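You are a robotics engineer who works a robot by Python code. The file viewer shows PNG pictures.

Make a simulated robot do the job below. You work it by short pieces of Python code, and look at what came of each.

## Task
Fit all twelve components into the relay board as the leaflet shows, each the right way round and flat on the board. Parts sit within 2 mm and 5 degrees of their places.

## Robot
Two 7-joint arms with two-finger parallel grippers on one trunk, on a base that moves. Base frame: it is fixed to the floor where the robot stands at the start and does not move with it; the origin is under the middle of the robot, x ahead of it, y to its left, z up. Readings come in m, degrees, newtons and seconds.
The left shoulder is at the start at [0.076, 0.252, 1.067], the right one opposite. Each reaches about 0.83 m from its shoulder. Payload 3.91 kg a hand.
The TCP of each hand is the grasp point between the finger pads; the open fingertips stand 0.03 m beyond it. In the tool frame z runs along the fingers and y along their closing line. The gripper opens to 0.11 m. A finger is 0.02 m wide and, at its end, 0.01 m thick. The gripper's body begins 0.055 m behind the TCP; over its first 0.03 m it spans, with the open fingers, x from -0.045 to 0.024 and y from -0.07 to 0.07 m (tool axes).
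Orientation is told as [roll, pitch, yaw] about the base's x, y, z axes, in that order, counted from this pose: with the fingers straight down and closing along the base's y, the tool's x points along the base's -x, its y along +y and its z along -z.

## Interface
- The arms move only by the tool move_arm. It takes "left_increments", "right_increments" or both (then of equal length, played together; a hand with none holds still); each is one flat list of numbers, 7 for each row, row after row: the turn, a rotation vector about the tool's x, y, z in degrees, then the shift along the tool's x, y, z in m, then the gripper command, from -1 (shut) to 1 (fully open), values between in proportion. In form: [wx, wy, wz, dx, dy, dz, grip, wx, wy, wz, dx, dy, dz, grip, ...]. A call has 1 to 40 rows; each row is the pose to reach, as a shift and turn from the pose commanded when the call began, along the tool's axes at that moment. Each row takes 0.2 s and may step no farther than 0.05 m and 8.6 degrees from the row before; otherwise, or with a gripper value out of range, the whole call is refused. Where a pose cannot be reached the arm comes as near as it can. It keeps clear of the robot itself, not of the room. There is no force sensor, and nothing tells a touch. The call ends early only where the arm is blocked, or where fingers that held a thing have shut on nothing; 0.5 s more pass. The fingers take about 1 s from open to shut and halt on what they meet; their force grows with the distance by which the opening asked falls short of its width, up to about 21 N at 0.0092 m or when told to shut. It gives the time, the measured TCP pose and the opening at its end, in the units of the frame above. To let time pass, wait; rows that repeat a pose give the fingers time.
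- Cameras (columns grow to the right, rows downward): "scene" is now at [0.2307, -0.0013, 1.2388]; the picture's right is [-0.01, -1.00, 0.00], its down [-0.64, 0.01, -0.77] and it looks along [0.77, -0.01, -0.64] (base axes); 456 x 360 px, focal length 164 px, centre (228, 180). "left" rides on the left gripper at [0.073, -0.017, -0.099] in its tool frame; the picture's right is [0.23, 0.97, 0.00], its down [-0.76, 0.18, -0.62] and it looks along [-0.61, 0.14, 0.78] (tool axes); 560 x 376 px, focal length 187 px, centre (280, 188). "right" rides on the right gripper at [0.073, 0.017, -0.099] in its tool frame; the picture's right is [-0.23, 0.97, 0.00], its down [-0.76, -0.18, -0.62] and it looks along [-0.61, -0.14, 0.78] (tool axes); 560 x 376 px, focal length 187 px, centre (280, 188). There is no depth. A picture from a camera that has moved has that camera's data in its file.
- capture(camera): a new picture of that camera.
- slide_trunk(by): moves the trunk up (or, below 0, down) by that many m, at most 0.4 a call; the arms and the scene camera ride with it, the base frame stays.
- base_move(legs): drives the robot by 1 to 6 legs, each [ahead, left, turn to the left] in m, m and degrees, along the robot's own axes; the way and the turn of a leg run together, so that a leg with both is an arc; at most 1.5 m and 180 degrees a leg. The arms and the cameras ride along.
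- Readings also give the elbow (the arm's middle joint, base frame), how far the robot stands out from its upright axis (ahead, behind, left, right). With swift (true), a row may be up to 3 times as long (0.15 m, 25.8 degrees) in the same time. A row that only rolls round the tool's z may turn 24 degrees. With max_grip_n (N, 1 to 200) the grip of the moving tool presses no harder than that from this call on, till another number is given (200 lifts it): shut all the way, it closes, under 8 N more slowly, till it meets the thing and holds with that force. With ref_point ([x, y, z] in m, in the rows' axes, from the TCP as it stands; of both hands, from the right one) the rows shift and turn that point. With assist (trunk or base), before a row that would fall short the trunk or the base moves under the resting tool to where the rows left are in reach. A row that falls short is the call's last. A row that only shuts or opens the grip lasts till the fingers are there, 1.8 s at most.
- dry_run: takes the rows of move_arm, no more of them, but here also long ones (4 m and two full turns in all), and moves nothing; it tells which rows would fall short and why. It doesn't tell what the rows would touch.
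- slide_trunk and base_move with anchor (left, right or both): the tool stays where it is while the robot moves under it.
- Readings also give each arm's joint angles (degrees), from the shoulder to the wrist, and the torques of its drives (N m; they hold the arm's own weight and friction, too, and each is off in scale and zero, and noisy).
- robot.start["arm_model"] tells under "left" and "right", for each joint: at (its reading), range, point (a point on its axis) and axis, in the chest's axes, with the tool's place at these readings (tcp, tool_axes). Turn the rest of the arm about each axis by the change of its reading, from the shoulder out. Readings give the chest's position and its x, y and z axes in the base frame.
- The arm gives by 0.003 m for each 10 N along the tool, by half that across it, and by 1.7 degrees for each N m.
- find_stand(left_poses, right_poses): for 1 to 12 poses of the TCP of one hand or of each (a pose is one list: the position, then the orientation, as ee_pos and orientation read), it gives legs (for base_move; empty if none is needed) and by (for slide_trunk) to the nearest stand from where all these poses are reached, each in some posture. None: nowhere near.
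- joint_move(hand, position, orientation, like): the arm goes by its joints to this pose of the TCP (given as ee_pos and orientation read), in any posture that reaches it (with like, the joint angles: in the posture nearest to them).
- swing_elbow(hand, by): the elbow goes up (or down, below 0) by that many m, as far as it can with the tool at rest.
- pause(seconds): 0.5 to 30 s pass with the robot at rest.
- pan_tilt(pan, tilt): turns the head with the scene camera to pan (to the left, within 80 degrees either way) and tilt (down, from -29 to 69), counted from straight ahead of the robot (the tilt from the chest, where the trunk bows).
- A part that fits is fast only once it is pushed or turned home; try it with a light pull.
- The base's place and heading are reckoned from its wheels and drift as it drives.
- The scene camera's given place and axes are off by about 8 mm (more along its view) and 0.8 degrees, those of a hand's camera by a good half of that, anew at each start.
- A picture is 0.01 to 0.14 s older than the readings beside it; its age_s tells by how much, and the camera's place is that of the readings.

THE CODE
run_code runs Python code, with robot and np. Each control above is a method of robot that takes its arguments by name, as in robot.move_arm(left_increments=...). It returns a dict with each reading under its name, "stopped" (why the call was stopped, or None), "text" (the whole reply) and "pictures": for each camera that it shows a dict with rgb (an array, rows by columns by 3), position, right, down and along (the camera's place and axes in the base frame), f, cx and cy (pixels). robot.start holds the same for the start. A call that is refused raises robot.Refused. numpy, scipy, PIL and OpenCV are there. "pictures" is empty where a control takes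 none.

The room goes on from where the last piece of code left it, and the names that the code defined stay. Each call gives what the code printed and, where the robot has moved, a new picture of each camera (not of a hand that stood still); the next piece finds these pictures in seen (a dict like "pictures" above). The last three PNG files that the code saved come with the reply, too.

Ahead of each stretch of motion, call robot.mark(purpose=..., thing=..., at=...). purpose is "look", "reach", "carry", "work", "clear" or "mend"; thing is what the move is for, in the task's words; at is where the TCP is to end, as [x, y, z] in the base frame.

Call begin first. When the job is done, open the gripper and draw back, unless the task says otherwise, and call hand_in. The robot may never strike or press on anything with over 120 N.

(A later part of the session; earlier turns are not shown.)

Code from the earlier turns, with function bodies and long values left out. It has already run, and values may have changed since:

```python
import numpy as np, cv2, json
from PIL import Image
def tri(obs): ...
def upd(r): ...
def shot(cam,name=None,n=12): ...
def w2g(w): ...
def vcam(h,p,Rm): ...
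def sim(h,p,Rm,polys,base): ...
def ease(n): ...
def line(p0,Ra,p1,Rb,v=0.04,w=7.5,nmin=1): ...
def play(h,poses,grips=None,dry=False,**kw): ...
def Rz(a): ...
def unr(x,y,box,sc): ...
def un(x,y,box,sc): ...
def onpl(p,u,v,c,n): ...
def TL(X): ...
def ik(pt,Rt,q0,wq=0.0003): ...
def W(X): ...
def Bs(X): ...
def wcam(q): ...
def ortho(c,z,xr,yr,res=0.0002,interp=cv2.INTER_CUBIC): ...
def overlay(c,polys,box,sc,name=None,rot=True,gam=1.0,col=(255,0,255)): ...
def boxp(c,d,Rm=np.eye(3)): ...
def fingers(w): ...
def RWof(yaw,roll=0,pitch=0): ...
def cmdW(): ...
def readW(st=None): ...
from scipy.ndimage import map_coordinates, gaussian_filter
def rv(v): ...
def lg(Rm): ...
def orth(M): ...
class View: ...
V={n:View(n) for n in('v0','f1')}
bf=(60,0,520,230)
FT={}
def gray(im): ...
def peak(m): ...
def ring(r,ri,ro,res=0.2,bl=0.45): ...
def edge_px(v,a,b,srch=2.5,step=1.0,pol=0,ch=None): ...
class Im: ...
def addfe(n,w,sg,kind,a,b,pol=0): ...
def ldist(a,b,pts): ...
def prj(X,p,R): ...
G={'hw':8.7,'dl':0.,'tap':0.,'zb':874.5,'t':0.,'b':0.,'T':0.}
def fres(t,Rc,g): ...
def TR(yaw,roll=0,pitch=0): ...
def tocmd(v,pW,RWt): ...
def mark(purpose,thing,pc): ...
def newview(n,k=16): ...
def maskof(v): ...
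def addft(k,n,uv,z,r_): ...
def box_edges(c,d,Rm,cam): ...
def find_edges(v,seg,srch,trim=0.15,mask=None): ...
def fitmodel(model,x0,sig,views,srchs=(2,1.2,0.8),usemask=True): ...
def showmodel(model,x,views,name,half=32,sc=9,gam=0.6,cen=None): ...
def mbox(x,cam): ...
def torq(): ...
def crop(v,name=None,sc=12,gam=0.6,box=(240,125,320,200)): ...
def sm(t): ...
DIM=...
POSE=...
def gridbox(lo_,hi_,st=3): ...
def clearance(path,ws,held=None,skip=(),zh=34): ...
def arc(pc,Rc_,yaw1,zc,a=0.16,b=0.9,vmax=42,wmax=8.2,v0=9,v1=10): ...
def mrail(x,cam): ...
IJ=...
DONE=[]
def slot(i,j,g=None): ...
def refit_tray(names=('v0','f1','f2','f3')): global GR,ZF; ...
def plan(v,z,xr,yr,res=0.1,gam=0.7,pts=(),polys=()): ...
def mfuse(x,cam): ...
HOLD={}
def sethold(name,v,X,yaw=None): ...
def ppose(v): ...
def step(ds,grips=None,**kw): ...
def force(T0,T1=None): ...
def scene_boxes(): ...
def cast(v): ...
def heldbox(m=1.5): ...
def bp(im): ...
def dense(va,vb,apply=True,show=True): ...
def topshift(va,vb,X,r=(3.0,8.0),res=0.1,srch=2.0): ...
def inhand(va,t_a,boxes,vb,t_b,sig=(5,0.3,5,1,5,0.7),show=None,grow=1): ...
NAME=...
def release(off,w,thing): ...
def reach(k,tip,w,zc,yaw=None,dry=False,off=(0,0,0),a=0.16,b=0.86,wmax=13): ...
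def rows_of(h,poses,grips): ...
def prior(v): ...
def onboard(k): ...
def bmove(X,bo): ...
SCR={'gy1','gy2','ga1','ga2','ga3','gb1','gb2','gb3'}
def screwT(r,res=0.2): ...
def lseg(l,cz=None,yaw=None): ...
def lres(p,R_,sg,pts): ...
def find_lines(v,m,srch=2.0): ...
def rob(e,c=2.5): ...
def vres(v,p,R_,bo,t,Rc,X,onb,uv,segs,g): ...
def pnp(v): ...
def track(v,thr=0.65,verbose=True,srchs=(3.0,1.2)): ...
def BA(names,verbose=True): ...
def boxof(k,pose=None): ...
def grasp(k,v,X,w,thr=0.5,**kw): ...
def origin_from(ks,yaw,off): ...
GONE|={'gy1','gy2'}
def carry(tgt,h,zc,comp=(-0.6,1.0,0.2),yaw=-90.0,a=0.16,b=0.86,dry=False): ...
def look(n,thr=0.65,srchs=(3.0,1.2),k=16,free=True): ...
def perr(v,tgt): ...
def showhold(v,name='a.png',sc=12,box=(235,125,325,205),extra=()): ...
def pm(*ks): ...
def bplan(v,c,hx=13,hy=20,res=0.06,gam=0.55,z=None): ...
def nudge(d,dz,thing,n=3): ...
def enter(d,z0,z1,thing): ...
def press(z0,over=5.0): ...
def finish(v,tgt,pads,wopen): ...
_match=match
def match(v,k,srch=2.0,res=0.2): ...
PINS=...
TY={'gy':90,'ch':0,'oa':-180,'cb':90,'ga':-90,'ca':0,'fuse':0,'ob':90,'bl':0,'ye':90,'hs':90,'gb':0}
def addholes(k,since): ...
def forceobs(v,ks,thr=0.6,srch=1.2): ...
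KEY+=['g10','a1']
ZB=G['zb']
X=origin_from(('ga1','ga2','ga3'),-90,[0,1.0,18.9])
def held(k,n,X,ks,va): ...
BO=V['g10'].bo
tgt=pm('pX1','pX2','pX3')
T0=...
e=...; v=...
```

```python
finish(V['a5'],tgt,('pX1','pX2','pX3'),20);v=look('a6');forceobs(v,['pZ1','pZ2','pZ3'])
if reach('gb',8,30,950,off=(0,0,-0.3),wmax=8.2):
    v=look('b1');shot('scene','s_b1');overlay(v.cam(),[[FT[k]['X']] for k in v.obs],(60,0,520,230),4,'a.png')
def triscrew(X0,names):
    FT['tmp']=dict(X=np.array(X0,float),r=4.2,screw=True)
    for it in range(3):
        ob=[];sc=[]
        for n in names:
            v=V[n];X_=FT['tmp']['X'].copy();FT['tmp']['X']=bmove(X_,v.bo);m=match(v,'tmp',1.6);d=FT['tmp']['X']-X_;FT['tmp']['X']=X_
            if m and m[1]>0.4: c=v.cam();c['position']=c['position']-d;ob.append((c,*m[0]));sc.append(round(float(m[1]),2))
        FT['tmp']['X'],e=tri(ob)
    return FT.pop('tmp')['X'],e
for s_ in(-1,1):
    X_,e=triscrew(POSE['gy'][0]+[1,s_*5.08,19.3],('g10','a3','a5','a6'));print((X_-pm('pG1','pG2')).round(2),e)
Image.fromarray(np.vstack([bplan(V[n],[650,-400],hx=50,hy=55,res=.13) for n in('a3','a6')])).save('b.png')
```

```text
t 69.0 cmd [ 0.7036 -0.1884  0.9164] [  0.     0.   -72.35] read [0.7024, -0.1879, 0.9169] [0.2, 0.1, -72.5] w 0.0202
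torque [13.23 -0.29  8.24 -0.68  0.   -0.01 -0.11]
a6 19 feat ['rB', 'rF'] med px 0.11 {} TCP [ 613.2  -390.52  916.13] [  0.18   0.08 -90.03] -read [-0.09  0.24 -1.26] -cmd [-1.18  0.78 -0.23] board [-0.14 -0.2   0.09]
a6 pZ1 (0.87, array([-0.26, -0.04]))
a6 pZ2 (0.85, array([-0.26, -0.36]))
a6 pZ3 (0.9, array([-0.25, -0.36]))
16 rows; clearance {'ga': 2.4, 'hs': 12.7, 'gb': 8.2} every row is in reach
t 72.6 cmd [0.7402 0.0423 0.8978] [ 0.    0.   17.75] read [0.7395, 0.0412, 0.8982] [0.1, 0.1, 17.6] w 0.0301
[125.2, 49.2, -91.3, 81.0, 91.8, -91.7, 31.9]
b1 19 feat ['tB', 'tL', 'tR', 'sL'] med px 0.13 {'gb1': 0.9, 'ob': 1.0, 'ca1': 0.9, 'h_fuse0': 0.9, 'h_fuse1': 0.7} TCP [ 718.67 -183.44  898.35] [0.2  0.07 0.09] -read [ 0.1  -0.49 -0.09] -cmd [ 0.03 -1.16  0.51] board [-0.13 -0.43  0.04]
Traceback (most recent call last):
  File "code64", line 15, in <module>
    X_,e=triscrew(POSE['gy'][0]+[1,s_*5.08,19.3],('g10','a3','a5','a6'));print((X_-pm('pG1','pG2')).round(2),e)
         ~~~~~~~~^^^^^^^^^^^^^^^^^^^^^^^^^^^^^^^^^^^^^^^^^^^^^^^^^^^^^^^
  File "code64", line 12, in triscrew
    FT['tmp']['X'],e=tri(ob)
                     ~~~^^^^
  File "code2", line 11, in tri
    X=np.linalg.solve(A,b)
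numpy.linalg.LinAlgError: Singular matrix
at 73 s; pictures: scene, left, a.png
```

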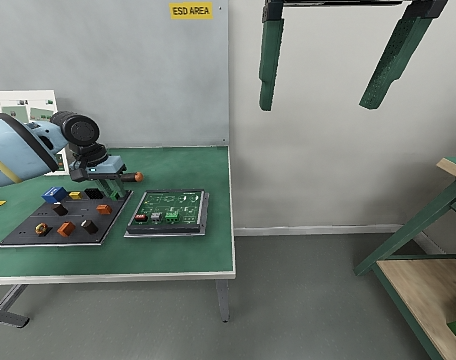

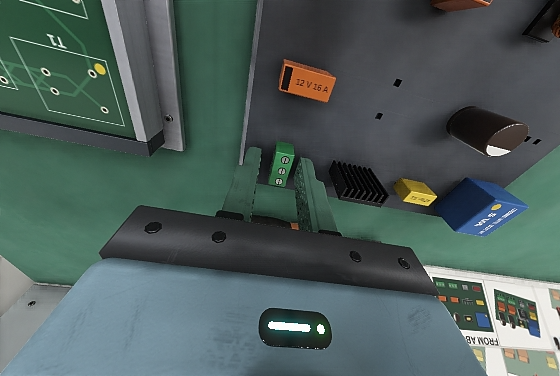

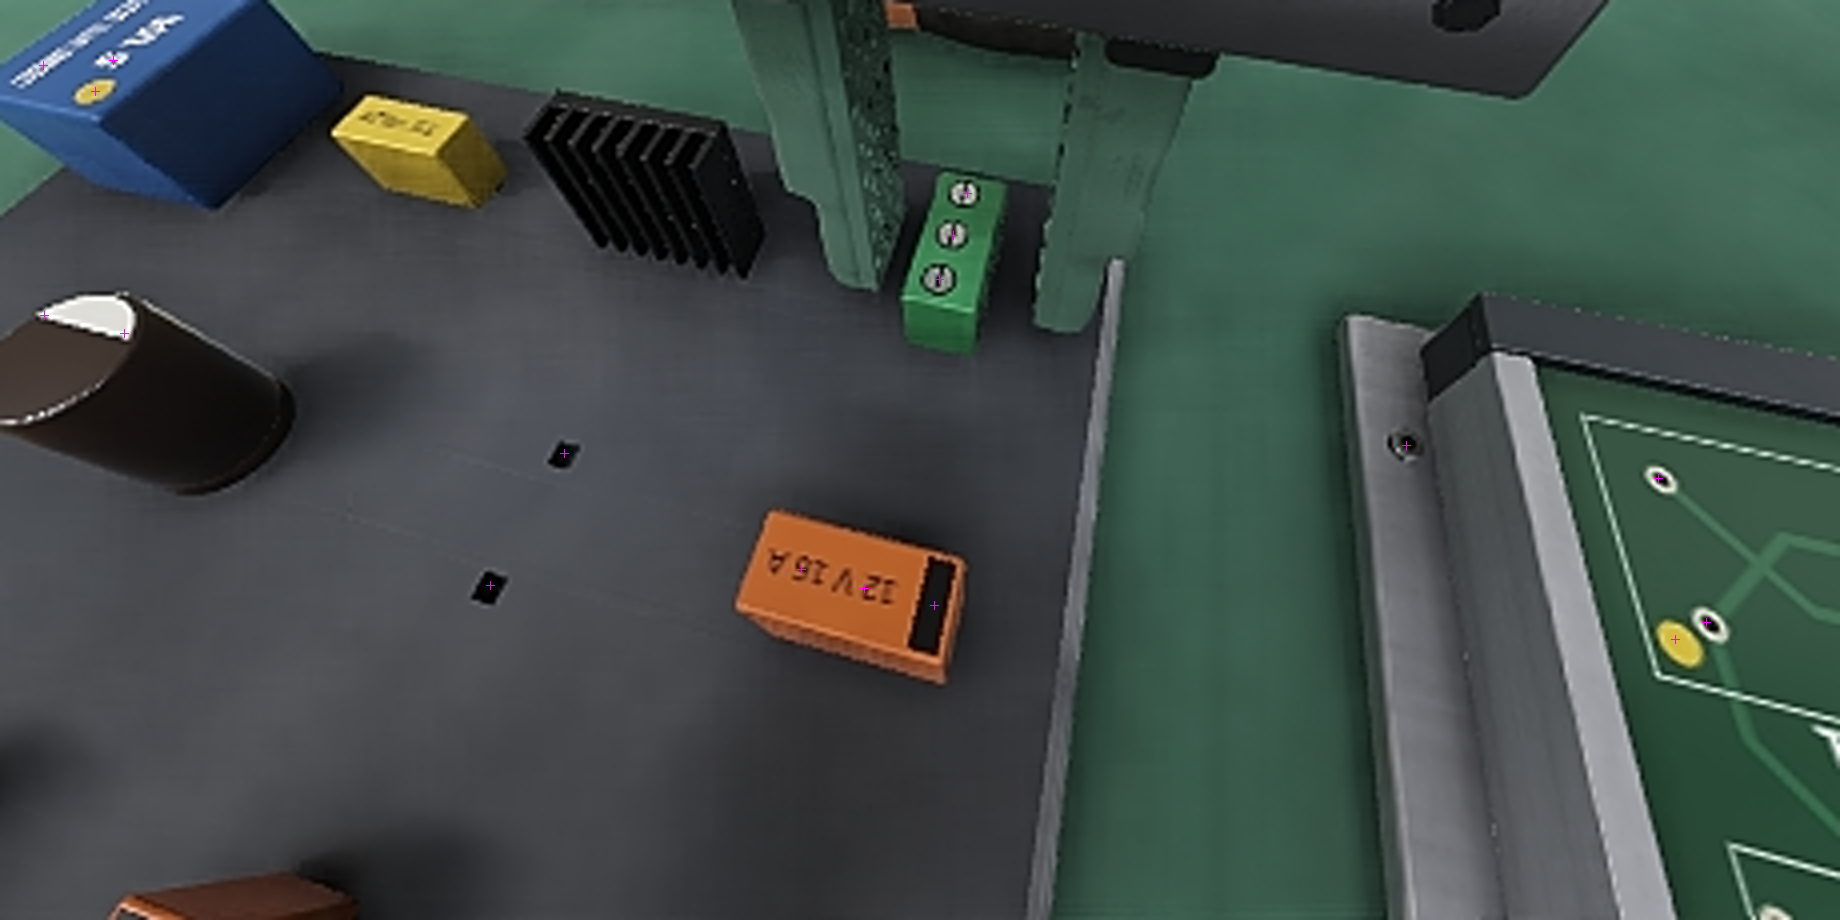

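```python
def screwT(r,res=0.2):
    n=int(round(r/res));g=np.arange(-n,n+1)*res;d=np.hypot(*np.meshgrid(g,g))
    return gaussian_filter(np.where(d<2.75,140.,np.where(d<3.4,20.,120.)),1.5).astype(np.float32)
for k,a,z,r_ in(('ob',(933,605),886,6.0),('ob2',(875,590),886,4.5),('ob3',(800,570),886,4.5)): addft(k,'b1',unr(*a,bf,4),FT[k]['X'][2],r_)
FT['ob']['r']=5.5
addft('ye1','b1',unr(400,122,bf,4),881,5)
KEY+=['a2','a3','a6','b1']
def retrack(names,s_=1.6):
    for n in names:
        v=V[n];old=dict(v.obs);track(v,verbose=False,srchs=(s_,))
        for k in old:
            if k not in v.obs and k in FT:
                o=match(v,k,s_)
                if o and o[1]>(0.45 if k in SCR else 0.65): v.obs[k]=o[0]
retrack(KEY);forceobs(V['b1'],['gb1','gb2','gb3'],0.4);BA(KEY,verbose=False);retrack(KEY);BA(KEY);ZB=G['zb']
print({k:FT[k]['X'].round(2).tolist() for k in FT if k[:2] in('h_','ga','gb','gy','pX','pZ','ye')})
for s_ in(-1,1):
    X_,e=triscrew(pm('pG1','pG2')+[0.7,s_*5.08,19.3],('g10','a3','a5','a6'));print((X_-pm('pG1','pG2')).round(2),e)
Image.fromarray(np.hstack([bplan(V[n],[655,-400],hx=60,hy=55,res=.13) for n in('a3','a6')])).save('b.png')
```

```text
b1 gb1 (0.64, array([-0.15,  0.67]))
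b1 gb2 (0.64, array([0.17, 0.25]))
b1 gb3 (0.71, array([0.01, 0.06]))
HE t [  78.8   -17.08 -101.88] [0.19 0.14 0.3 ] rot [ 0.033 -0.452 -0.327]
{'hw': 9.83, 'dl': 0.47, 'tap': -0.4, 'zb': 878.02, 't': 0.16, 'b': 0.13, 'T': 0.18} {'tF': [562.6, 860.7], 'tB': [748.6, 860.7], 'tL': [35.1, 860.8], 'tR': [-212.8, 860.7], 'rB': [728.4, 879.9], 'rF': [584.4, 880.1], 'sL': [-283.5, 880.3]}
v0 50 px 0.08 lines 0.11 tcp-read [-0.56  0.28 -0.05] [ 0.   -0.02  0.05] tcp-cmd [ 0.14  0.22 -0.05] board [-0. -0.  0.]
f1 40 px 0.06 lines 0.08 tcp-read [-1.06 -0.23  0.24] [-0.03  0.02  0.08] tcp-cmd [0.04 0.23 0.71] board [ 0.  0. -0.]
f2 23 px 0.04 lines 0.15 tcp-read [-1.1  -0.22 -0.5 ] [-0.01 -0.03 -0.01] tcp-cmd [-0.27  0.26  0.01] board [ 0.  0. -0.]
f3 22 px 0.05 lines 0.07 tcp-read [-0.65  0.61  0.79] [ 0.01  0.01 -0.03] tcp-cmd [-0.79  0.51  0.76] board [ 0. -0. -0.]
f4 15 px 0.1 lines 0.05 tcp-read [ 0.17 -0.04 -0.27] [ 0.02 -0.01  0.  ] tcp-cmd [-1.5   1.15  0.51] board [ 0.  0. -0.]
f5 13 px 0.12 lines 0.03 tcp-read [ 0.82  0.58 -0.2 ] [ 0.01 -0.    0.07] tcp-cmd [-1.03  0.79  0.48] board [-0. -0.  0.]
g1 10 px 0.08 lines 0.08 tcp-read [ 0.14 -1.1   0.32] [-0.06  0.03 -0.08] tcp-cmd [ 0.79  0.45 -0.86] board [0. 0. 0.]
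g3 15 px 0.05 lines 0.06 tcp-read [-0.17 -0.08 -0.04] [-0.01  0.01 -0.02] tcp-cmd [-0.6   0.81 -0.06] board [-0.36 -0.38  0.05]
g10 18 px 0.04 lines 0.04 tcp-read [0.2  0.22 0.26] [-0.02 -0.01 -0.01] tcp-cmd [-1.55  0.59  0.15] board [-0.39 -0.32  0.05]
a1 9 px 0.03 lines 0.04 tcp-read [ 0.9   0.51 -0.1 ] [ 0.01  0.01 -0.02] tcp-cmd [0.88 0.53 0.58] board [0. 0. 0.]
a2 7 px 0.03 lines 0.1 tcp-read [ 0.92 -0.57 -0.34] [ 0.02 -0.02 -0.02] tcp-cmd [ 0.55 -0.18  0.82] board [0. 0. 0.]
a3 18 px 0.04 lines 0.04 tcp-read [ 0.38  0.24 -0.6 ] [ 0.01  0.02 -0.  ] tcp-cmd [-1.45  0.9   0.4 ] board [-0.35 -0.2   0.07]
a6 20 px 0.04 lines 0.09 tcp-read [-0.12  0.23 -1.01] [-0.03  0.06 -0.02] tcp-cmd [-1.2   0.78  0.02] board [-0.09 -0.19  0.11]
b1 18 px 0.04 lines 0.07 tcp-read [ 0.11 -0.43 -0.1 ] [ 0.03 -0.02  0.01] tcp-cmd [ 0.05 -1.1   0.5 ] board [-0.04 -0.43  0.04]
{'gy1': [592.26, 9.08, 879.97], 'gy2': [592.31, -1.02, 879.93], 'ga1': [656.28, 14.37, 879.95], 'ga2': [656.29, 4.16, 880.01], 'ga3': [656.33, -5.92, 879.99], 'gb1': [728.1, -180.61, 879.94], 'gb2': [717.86, -180.7, 880.19], 'gb3': [707.75, -180.62, 879.92], 'h_fuse0': [645.19, -119.79, 860.7], 'h_fuse1': [667.19, -119.79, 860.7], 'h_gy0': [594.53, 1.25, 864.48], 'h_gy1': [590.68, 4.96, 852.9], 'pX1': [613.48, -379.25, 878.02], 'pX2': [613.49, -389.53, 878.02], 'pX3': [613.54, -399.44, 878.02], 'pZ1': [613.27, -421.48, 878.02], 'pZ2': [613.27, -431.89, 878.02], 'pZ3': [613.28, -442.05, 878.02], 'ye1': [717.62, -57.88, 881.06]}
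[ 0.62 -4.95 19.72] [[-0.0, -0.0], [-0.1, -0.0], [-0.0, 0.1], [0.1, -0.0]]
[ 0.67  5.16 19.76] [[-0.0, -0.0], [-0.0, 0.0], [-0.0, 0.0], [0.0, -0.1]]
at 73 s; pictures: b.png
```

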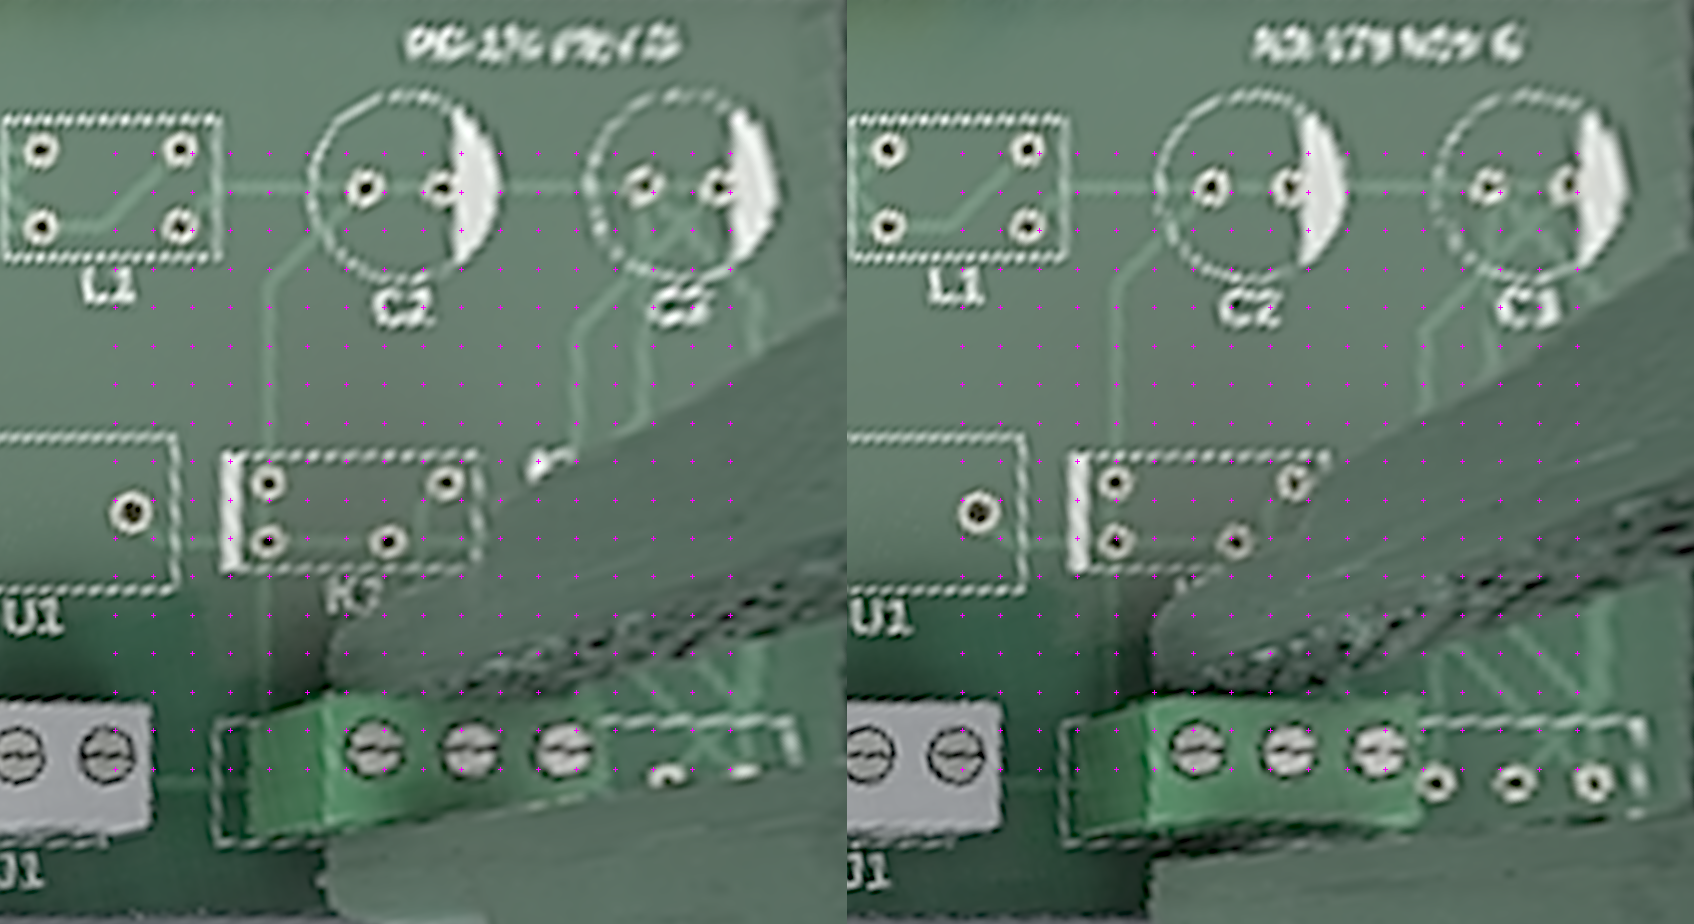

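```python
refit_tray(('v0','f1','f2','f3'));ZF=860.8
addholes('gy',50);addholes('fuse',19)
X=origin_from(('gb1','gb2','gb3'),0,[0,1.0,19.2]);print(X)
grasp('gb',V['b1'],X,23)
v=held('gb','b2',X,('gb1','gb2','gb3'),V['b1']);showhold(v)
```

```text
grid [655.562  -88.7343  62.1218   0.1579] ZF 861.054509483631
ob [ 655.76 -181.62  861.36   89.84   28.2    12.93   24.07] off in part axes [0.3  0.06 0.31]
ga [655.32   4.24 861.31 -90.13  30.35  13.59  18.07] off in part axes [0.21 0.02 0.25]
bl [717.72   4.85 860.62  -0.32  40.76  33.97  30.66] off in part axes [ 0.29  0.23 -0.44]
oa [ 593.05 -120.05  860.27 -179.95   28.06   12.75   25.74] off in part axes [ 0.48  0.08 -0.78]
gy [593.24   4.   861.01  90.69  20.03  13.65  18.52] off in part axes [-0.28 -0.06 -0.05]
gb [ 718.1  -181.7   861.11    0.     30.55   13.68   18.03] off in part axes [0.16 0.04 0.06]
[ 717.9044 -181.6434  860.8191]
offset [-0.78  1.73  0.  ]
t 73.2 cmd [0.7389 0.0437 0.8978] [ 0.    0.   17.75] read [0.7382, 0.0431, 0.8991] [0.1, 0.1, 17.6] w 0.0132
torque [13.4  -1.33  8.03 -0.72  0.03 -0.06 -0.12]
b2 17 feat ['tB', 'tL', 'tR', 'sL'] med px 0.07 {} TCP [ 717.69 -181.37  898.36] [0.19 0.11 0.08] -read [-0.1  -0.08 -0.12] -cmd [-0.17 -0.82  0.52] board [-0.12 -0.45  0.02]
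  dense b1 b2 40220 rms 0.023 TCP-cmd [-0.19 -0.8   0.52]
[(0.53, array([0.082 , 0.4766, 0.    ])), (0.59, array([-0.015 ,  0.4655,  0.    ])), (0.65, array([0.0995, 0.4391, 0.    ]))]
hold {'name': 'gb', 't': array([-0.4039,  0.0058, 37.5348]), 'dyaw': 0.0}
at 73 s; pictures: scene, left, a.png
```

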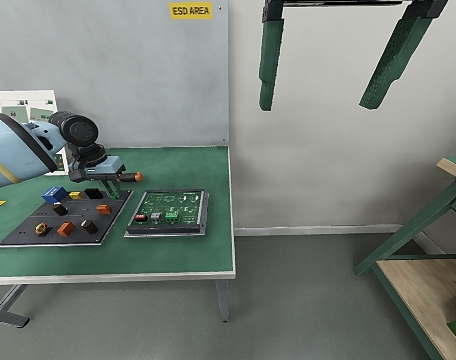

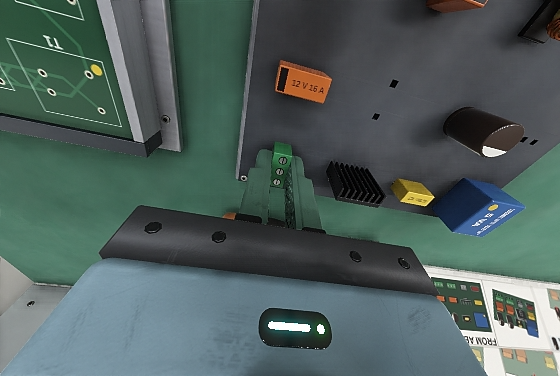

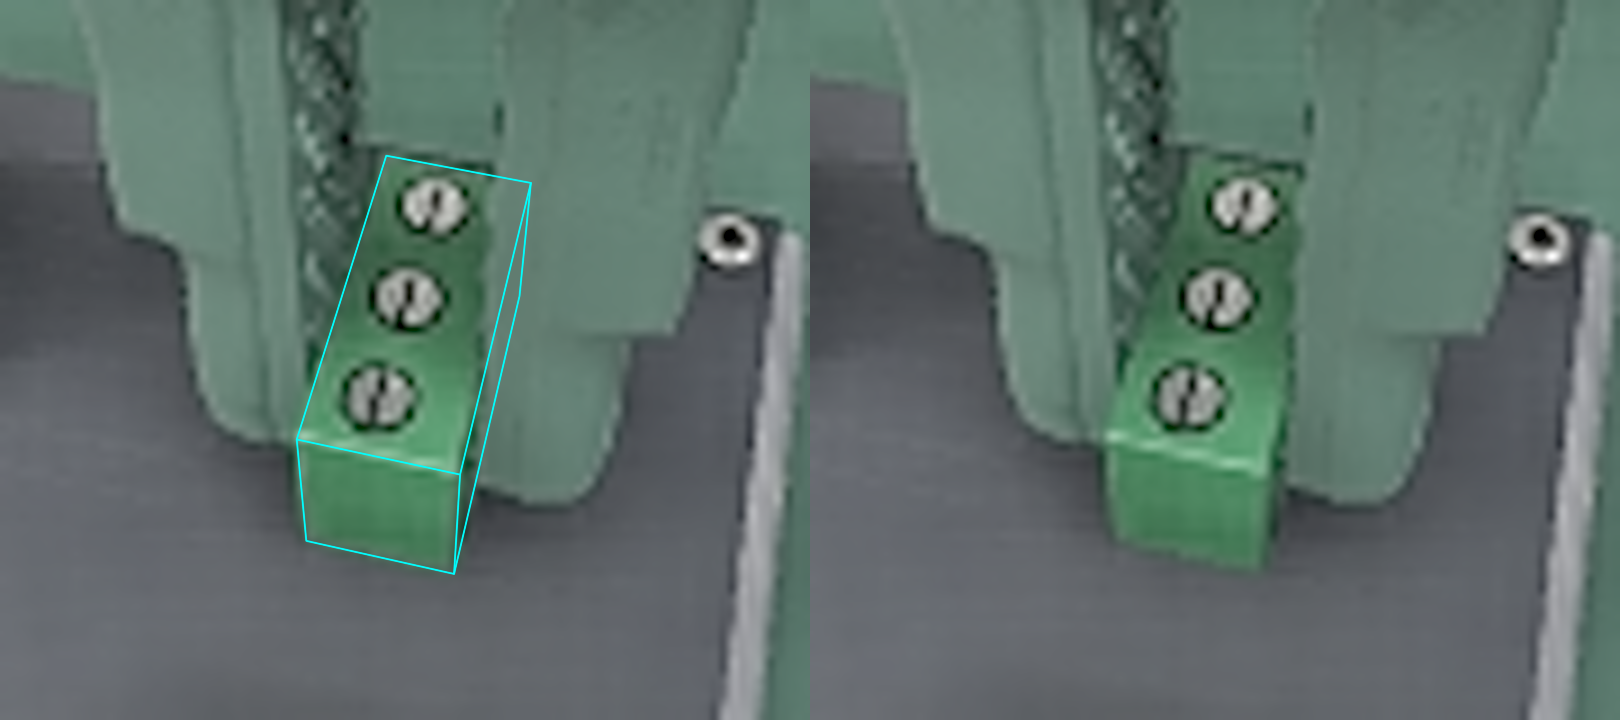

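```python
BO=V['a6'].bo;tgt=pm('pZ1','pZ2','pZ3')+[0.1,0,0]
for k,x,y in(('pC2',690.6,-402.5),('pD2',690.7,-438.5)): FT[k]=dict(X=np.array([x,y,ZB]),r=2.0)
for i in range(1,5): FT['pM%d'%i]=dict(X=FT['pK%d'%i]['X']+[0.05,-40,0],r=2.6)
GONE|={'pC2','pD2'}
if carry(bmove(tgt,BO),6.6,958,comp=(-1.1,0.85,0.2)):
    T0=torq();v=look('b3');perr(v,tgt);showhold(v)
    Image.fromarray(np.vstack([bplan(V[n],tgt,hy=24) for n in('a6','b3')]+[bplan(V['a3'],POSE['ga'][0],hy=24)])).save('b.png')
```

```text
17 rows; clearance {'ga': 9.7, 'hs': 19.4} every row is in reach
t 77.1 cmd [ 0.7161 -0.2277  0.922 ] [  0.     0.   -72.35] read [0.7152, -0.2272, 0.922] [0.0, 0.2, -72.5] w 0.0132
[13.11 -0.14  8.13 -0.71 -0.06  0.01 -0.08] [126.2, 29.2, -87.7, 104.1, 94.7, -93.6, -14.9]
b3 16 feat ['rB', 'rF'] med px 0.09 {} TCP [ 613.37 -432.    922.44] [  0.01   0.22 -90.14] -read [0.   0.1  0.31] -cmd [-1.13  0.53  0.49] board [-0.16 -0.09  0.08]
b3 part - place [ 0.08 -0.31  6.89] tilt [0.01 0.22] yaw err -0.32
at 77 s; pictures: scene, left, a.png, b.png
```

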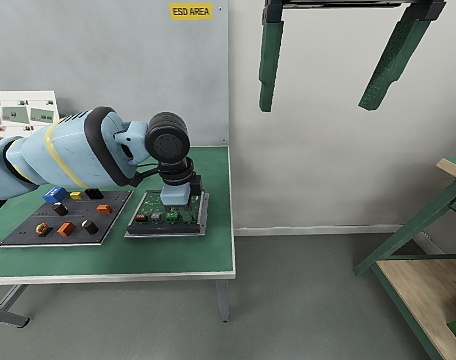

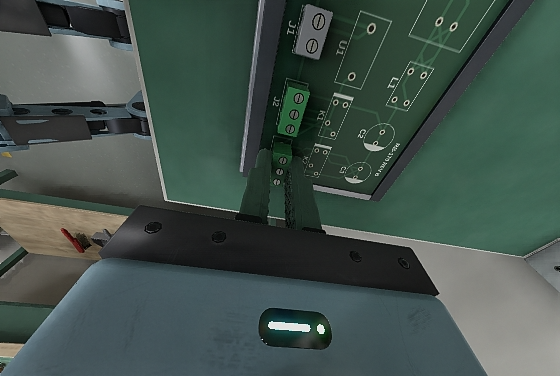

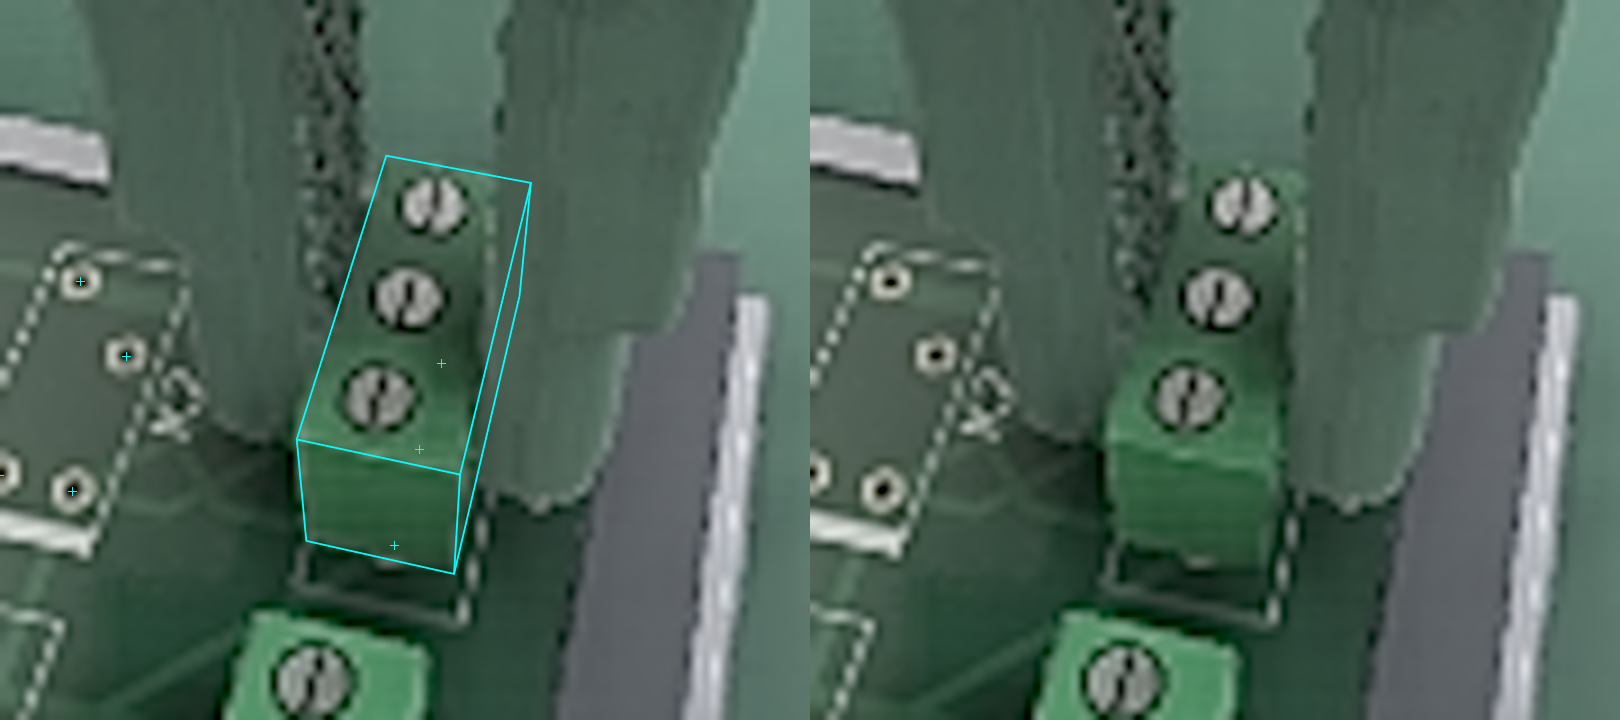

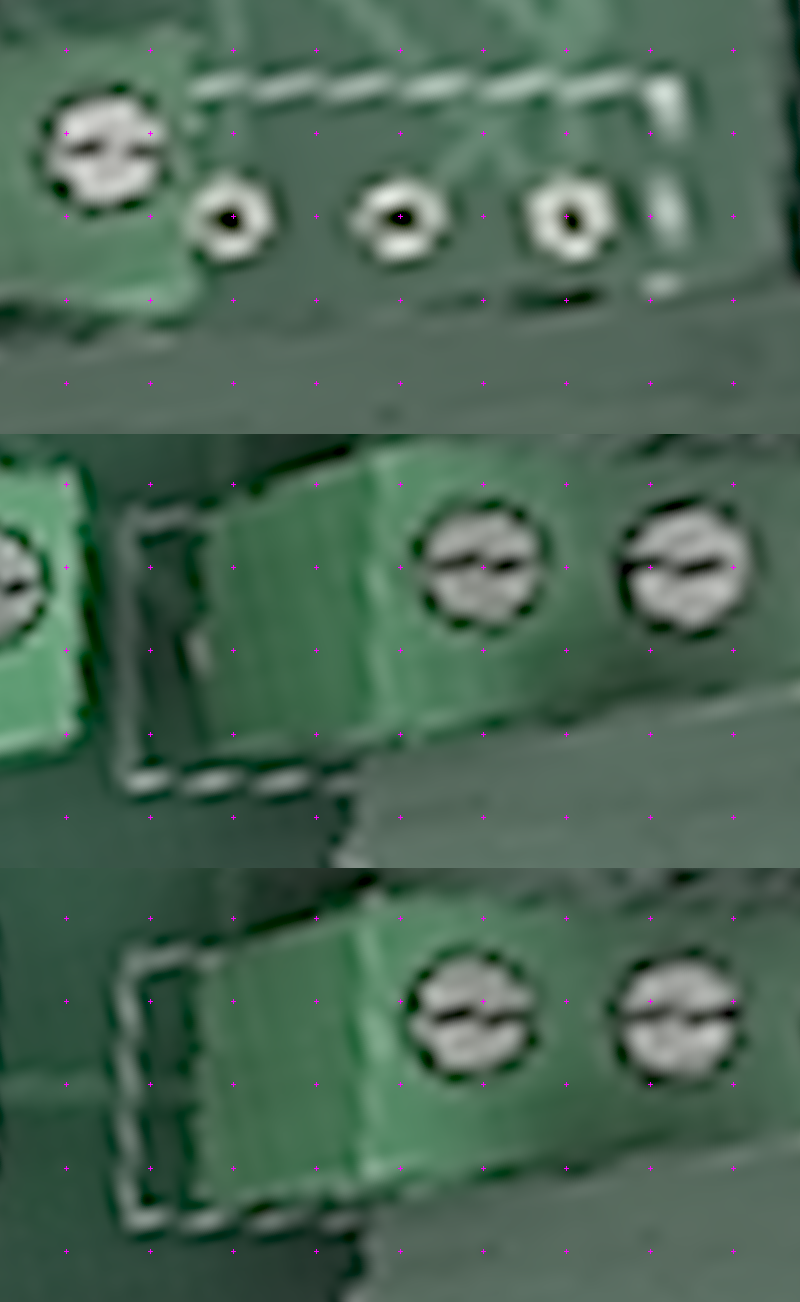

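```python
def insert(pre,v,tgt,d=None,z1=2.2,over=4.0):
    e,o=perr(v,tgt)
    if d is None: d=np.where(np.abs(e[:2])>0.25,-e[:2]*0.7,0)
    enter(d,e[2],z1,NAME[HOLD['name']]);v=look(pre+'_in',free=False);e,o=perr(v,tgt);print('force',force(T0))
    if e[2]<z1+0.7:
        press(e[2]-0.5,over);v=look(pre+'_home',free=False);e,o=perr(v,tgt);print('force',force(T0))
    showhold(v);return v
v=insert('b',V['b3'],tgt)
```

```text
b3 part - place [ 0.08 -0.31  6.89] tilt [0.01 0.22] yaw err -0.32
t 78.0 cmd [ 0.7161 -0.2275  0.9173] [  0.     0.   -72.35] read [0.7158, -0.2266, 0.9174] [0.0, 0.2, -72.5] w 0.0132
torque [13.32 -1.39  8.18 -0.81 -0.02 -0.03 -0.07]
b_in 16 feat ['rB', 'rF'] med px 0.09 {} TCP [ 613.45 -431.45  917.01] [  0.04   0.21 -90.07] -read [-0.79  0.03 -0.32] -cmd [-1.05  0.86 -0.26] board [-0.14 -0.03  0.1 ]
b_in part - place [0.14 0.19 1.45] tilt [0.04 0.21] yaw err -0.27
force [ 0.3 -2.3 -0.1]
t 78.8 cmd [ 0.7161 -0.2275  0.9123] [  0.     0.   -72.35] read [0.715, -0.227, 0.9149] [0.1, 0.2, -72.5] w 0.0132
torque [10.96 -1.86  6.16 -1.11 -0.11  0.15 -0.13]
b_home 16 feat ['rB', 'rF'] med px 0.07 {} TCP [ 613.47 -431.41  915.71] [  0.16   0.21 -90.12] -read [ 0.04 -0.13  0.01] -cmd [-1.04  0.91  3.4 ] board [-0.14  0.11  0.08]
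b_home part - place [0.24 0.09 0.15] tilt [0.16 0.21] yaw err -0.3
force [ 1.8 -3.5 -6.7]
at 79 s; pictures: scene, left, a.png
```

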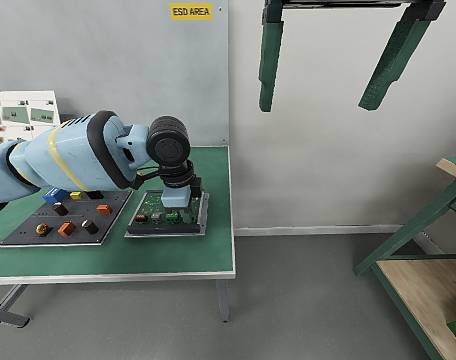

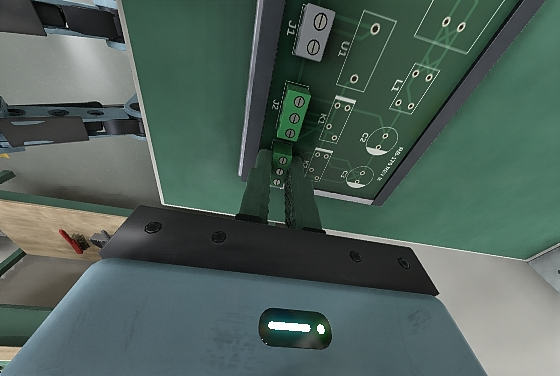

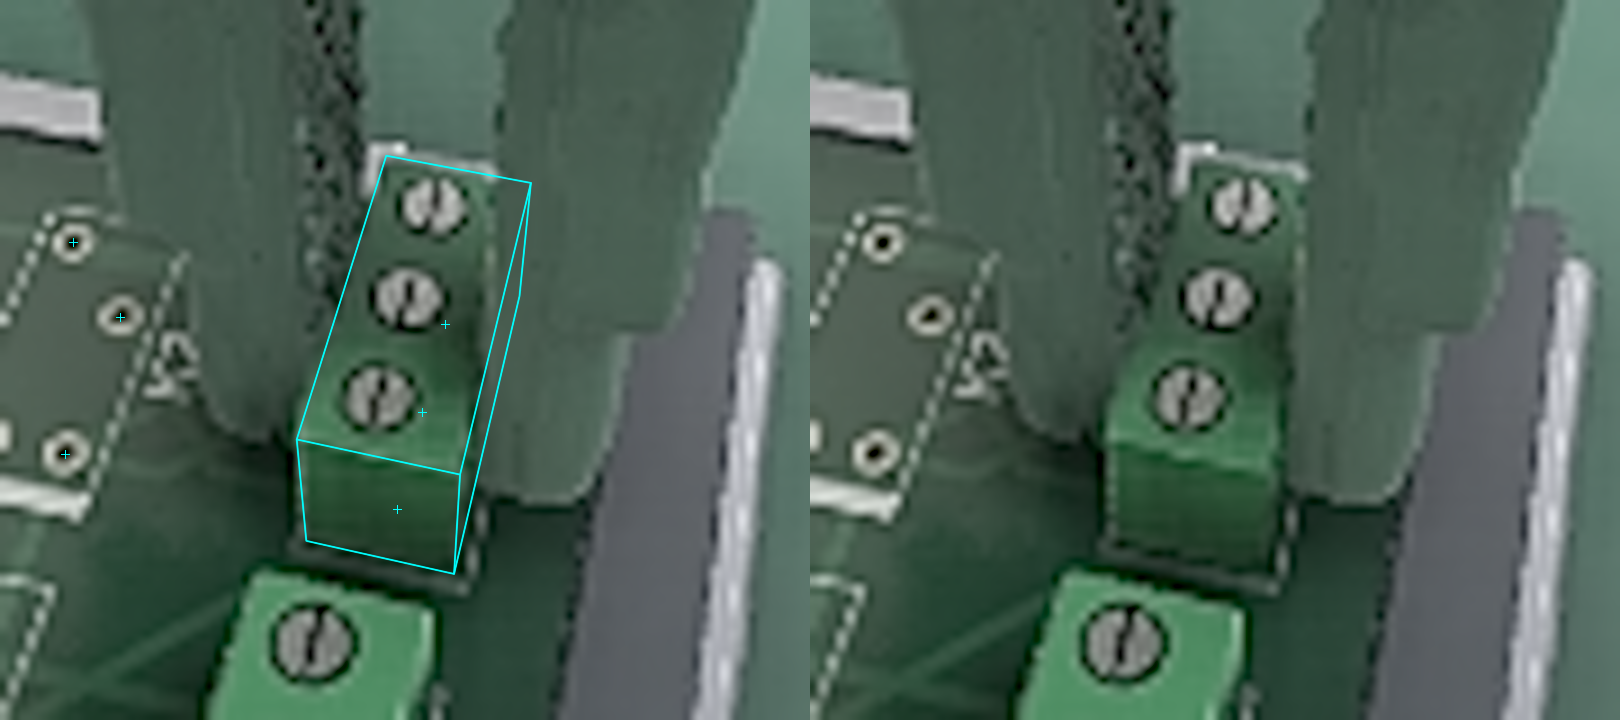

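```python
vs=[V[n] for n in('v0','g1','b1','b2')]
x,sd=fitmodel(mbox,np.r_[slot(2,1),90.1,26.5,11.5,20],[1,1,.3,1,2,2,2],vs,srchs=(2,1.2,1.0));print(x.round(2),sd.round(2),slot(2,1));PXye=x
showmodel(mbox,x,vs,'a.png',half=36,sc=6)
Image.fromarray(np.hstack([plan(v,881,(707,729),(-74,-41),0.06,gam=1.5) for v in vs[1:]])).save('b.png')
```

```text
[717.41 -57.49 861.3   90.05  25.55  11.79  19.  ] [0.06 0.06 0.09 0.16 0.09 0.04 0.06] [717.598  -57.5022 860.8   ]
at 79 s; pictures: a.png, b.png
```

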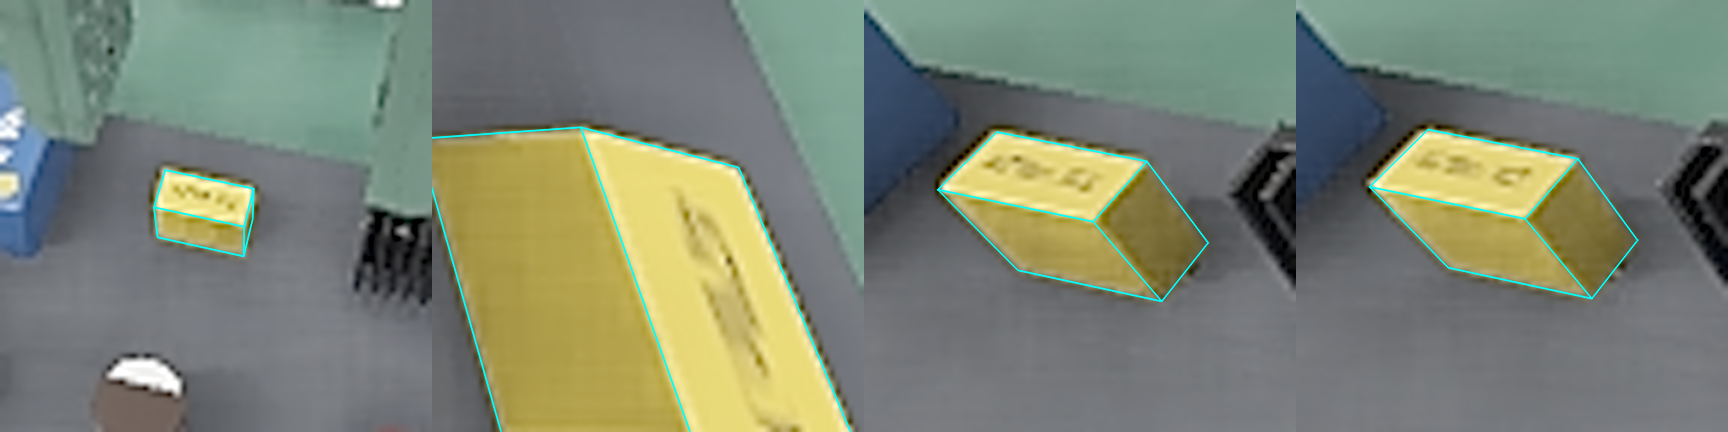

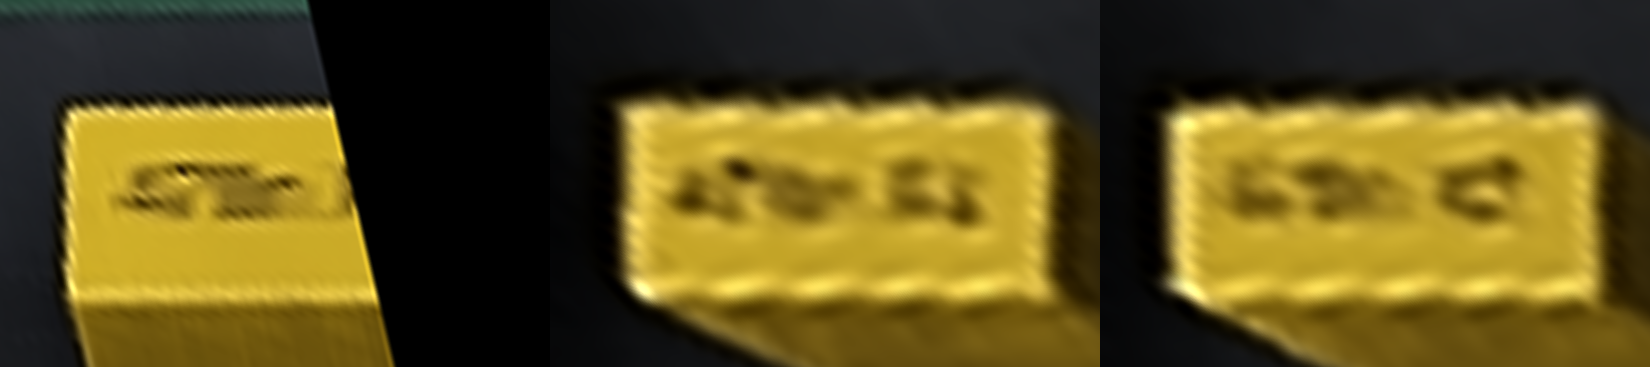

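```python
TY['ye']=-90;DIM['ye']=(26,12,19.5)
for k in IJ:
    if k not in DONE and k!='gb': POSE[k]=(slot(*IJ[k]),TY[k])
finish(V['b_home'],tgt,('pZ1','pZ2','pZ3'),20);v=look('b6');BO=v.bo
addholes('ga',65);addholes('gb',76)
if reach('ye',8,29,958,yaw=-89.85,off=(-0.5,0.2,-0.4),wmax=8.2):
    v=look('y1');shot('scene','s_y1');overlay(v.cam(),[[FT[k]['X']] for k in v.obs],(60,0,520,230),4,'a.png')
```

```text
t 79.5 cmd [ 0.7161 -0.2275  0.9157] [  0.     0.   -72.35] read [0.715, -0.2271, 0.9149] [0.1, 0.2, -72.5] w 0.0198
torque [12.96 -0.15  8.16 -0.78  0.01  0.   -0.13]
b6 16 feat ['rB', 'rF'] med px 0.07 {} TCP [ 613.52 -431.51  915.68] [  0.15   0.22 -90.13] -read [ 0.08 -0.13 -0.02] -cmd [-0.99  0.8  -0.03] board [-0.13  0.11  0.1 ]
16 rows; clearance {'ga': 17.8, 'ca': 19.6, 'ye': 8.0, 'gb': 1.9} every row is in reach
t 83.1 cmd [0.7011 0.161  0.8984] [  0.     0.   -72.35] read [0.7005, 0.1616, 0.9002] [0.1, 0.1, -72.6] w 0.0291
[122.8, 56.4, -87.2, 68.9, 89.1, -93.5, -77.6]
y1 14 feat ['tF', 'tB', 'tL'] med px 0.19 {} TCP [718.05 -56.42 899.28] [  0.04   0.09 -90.21] -read [ 1.33  0.11 -0.53] -cmd [0.95 0.88 0.88] board [0. 0. 0.]
at 83 s; pictures: scene, left, a.png
```

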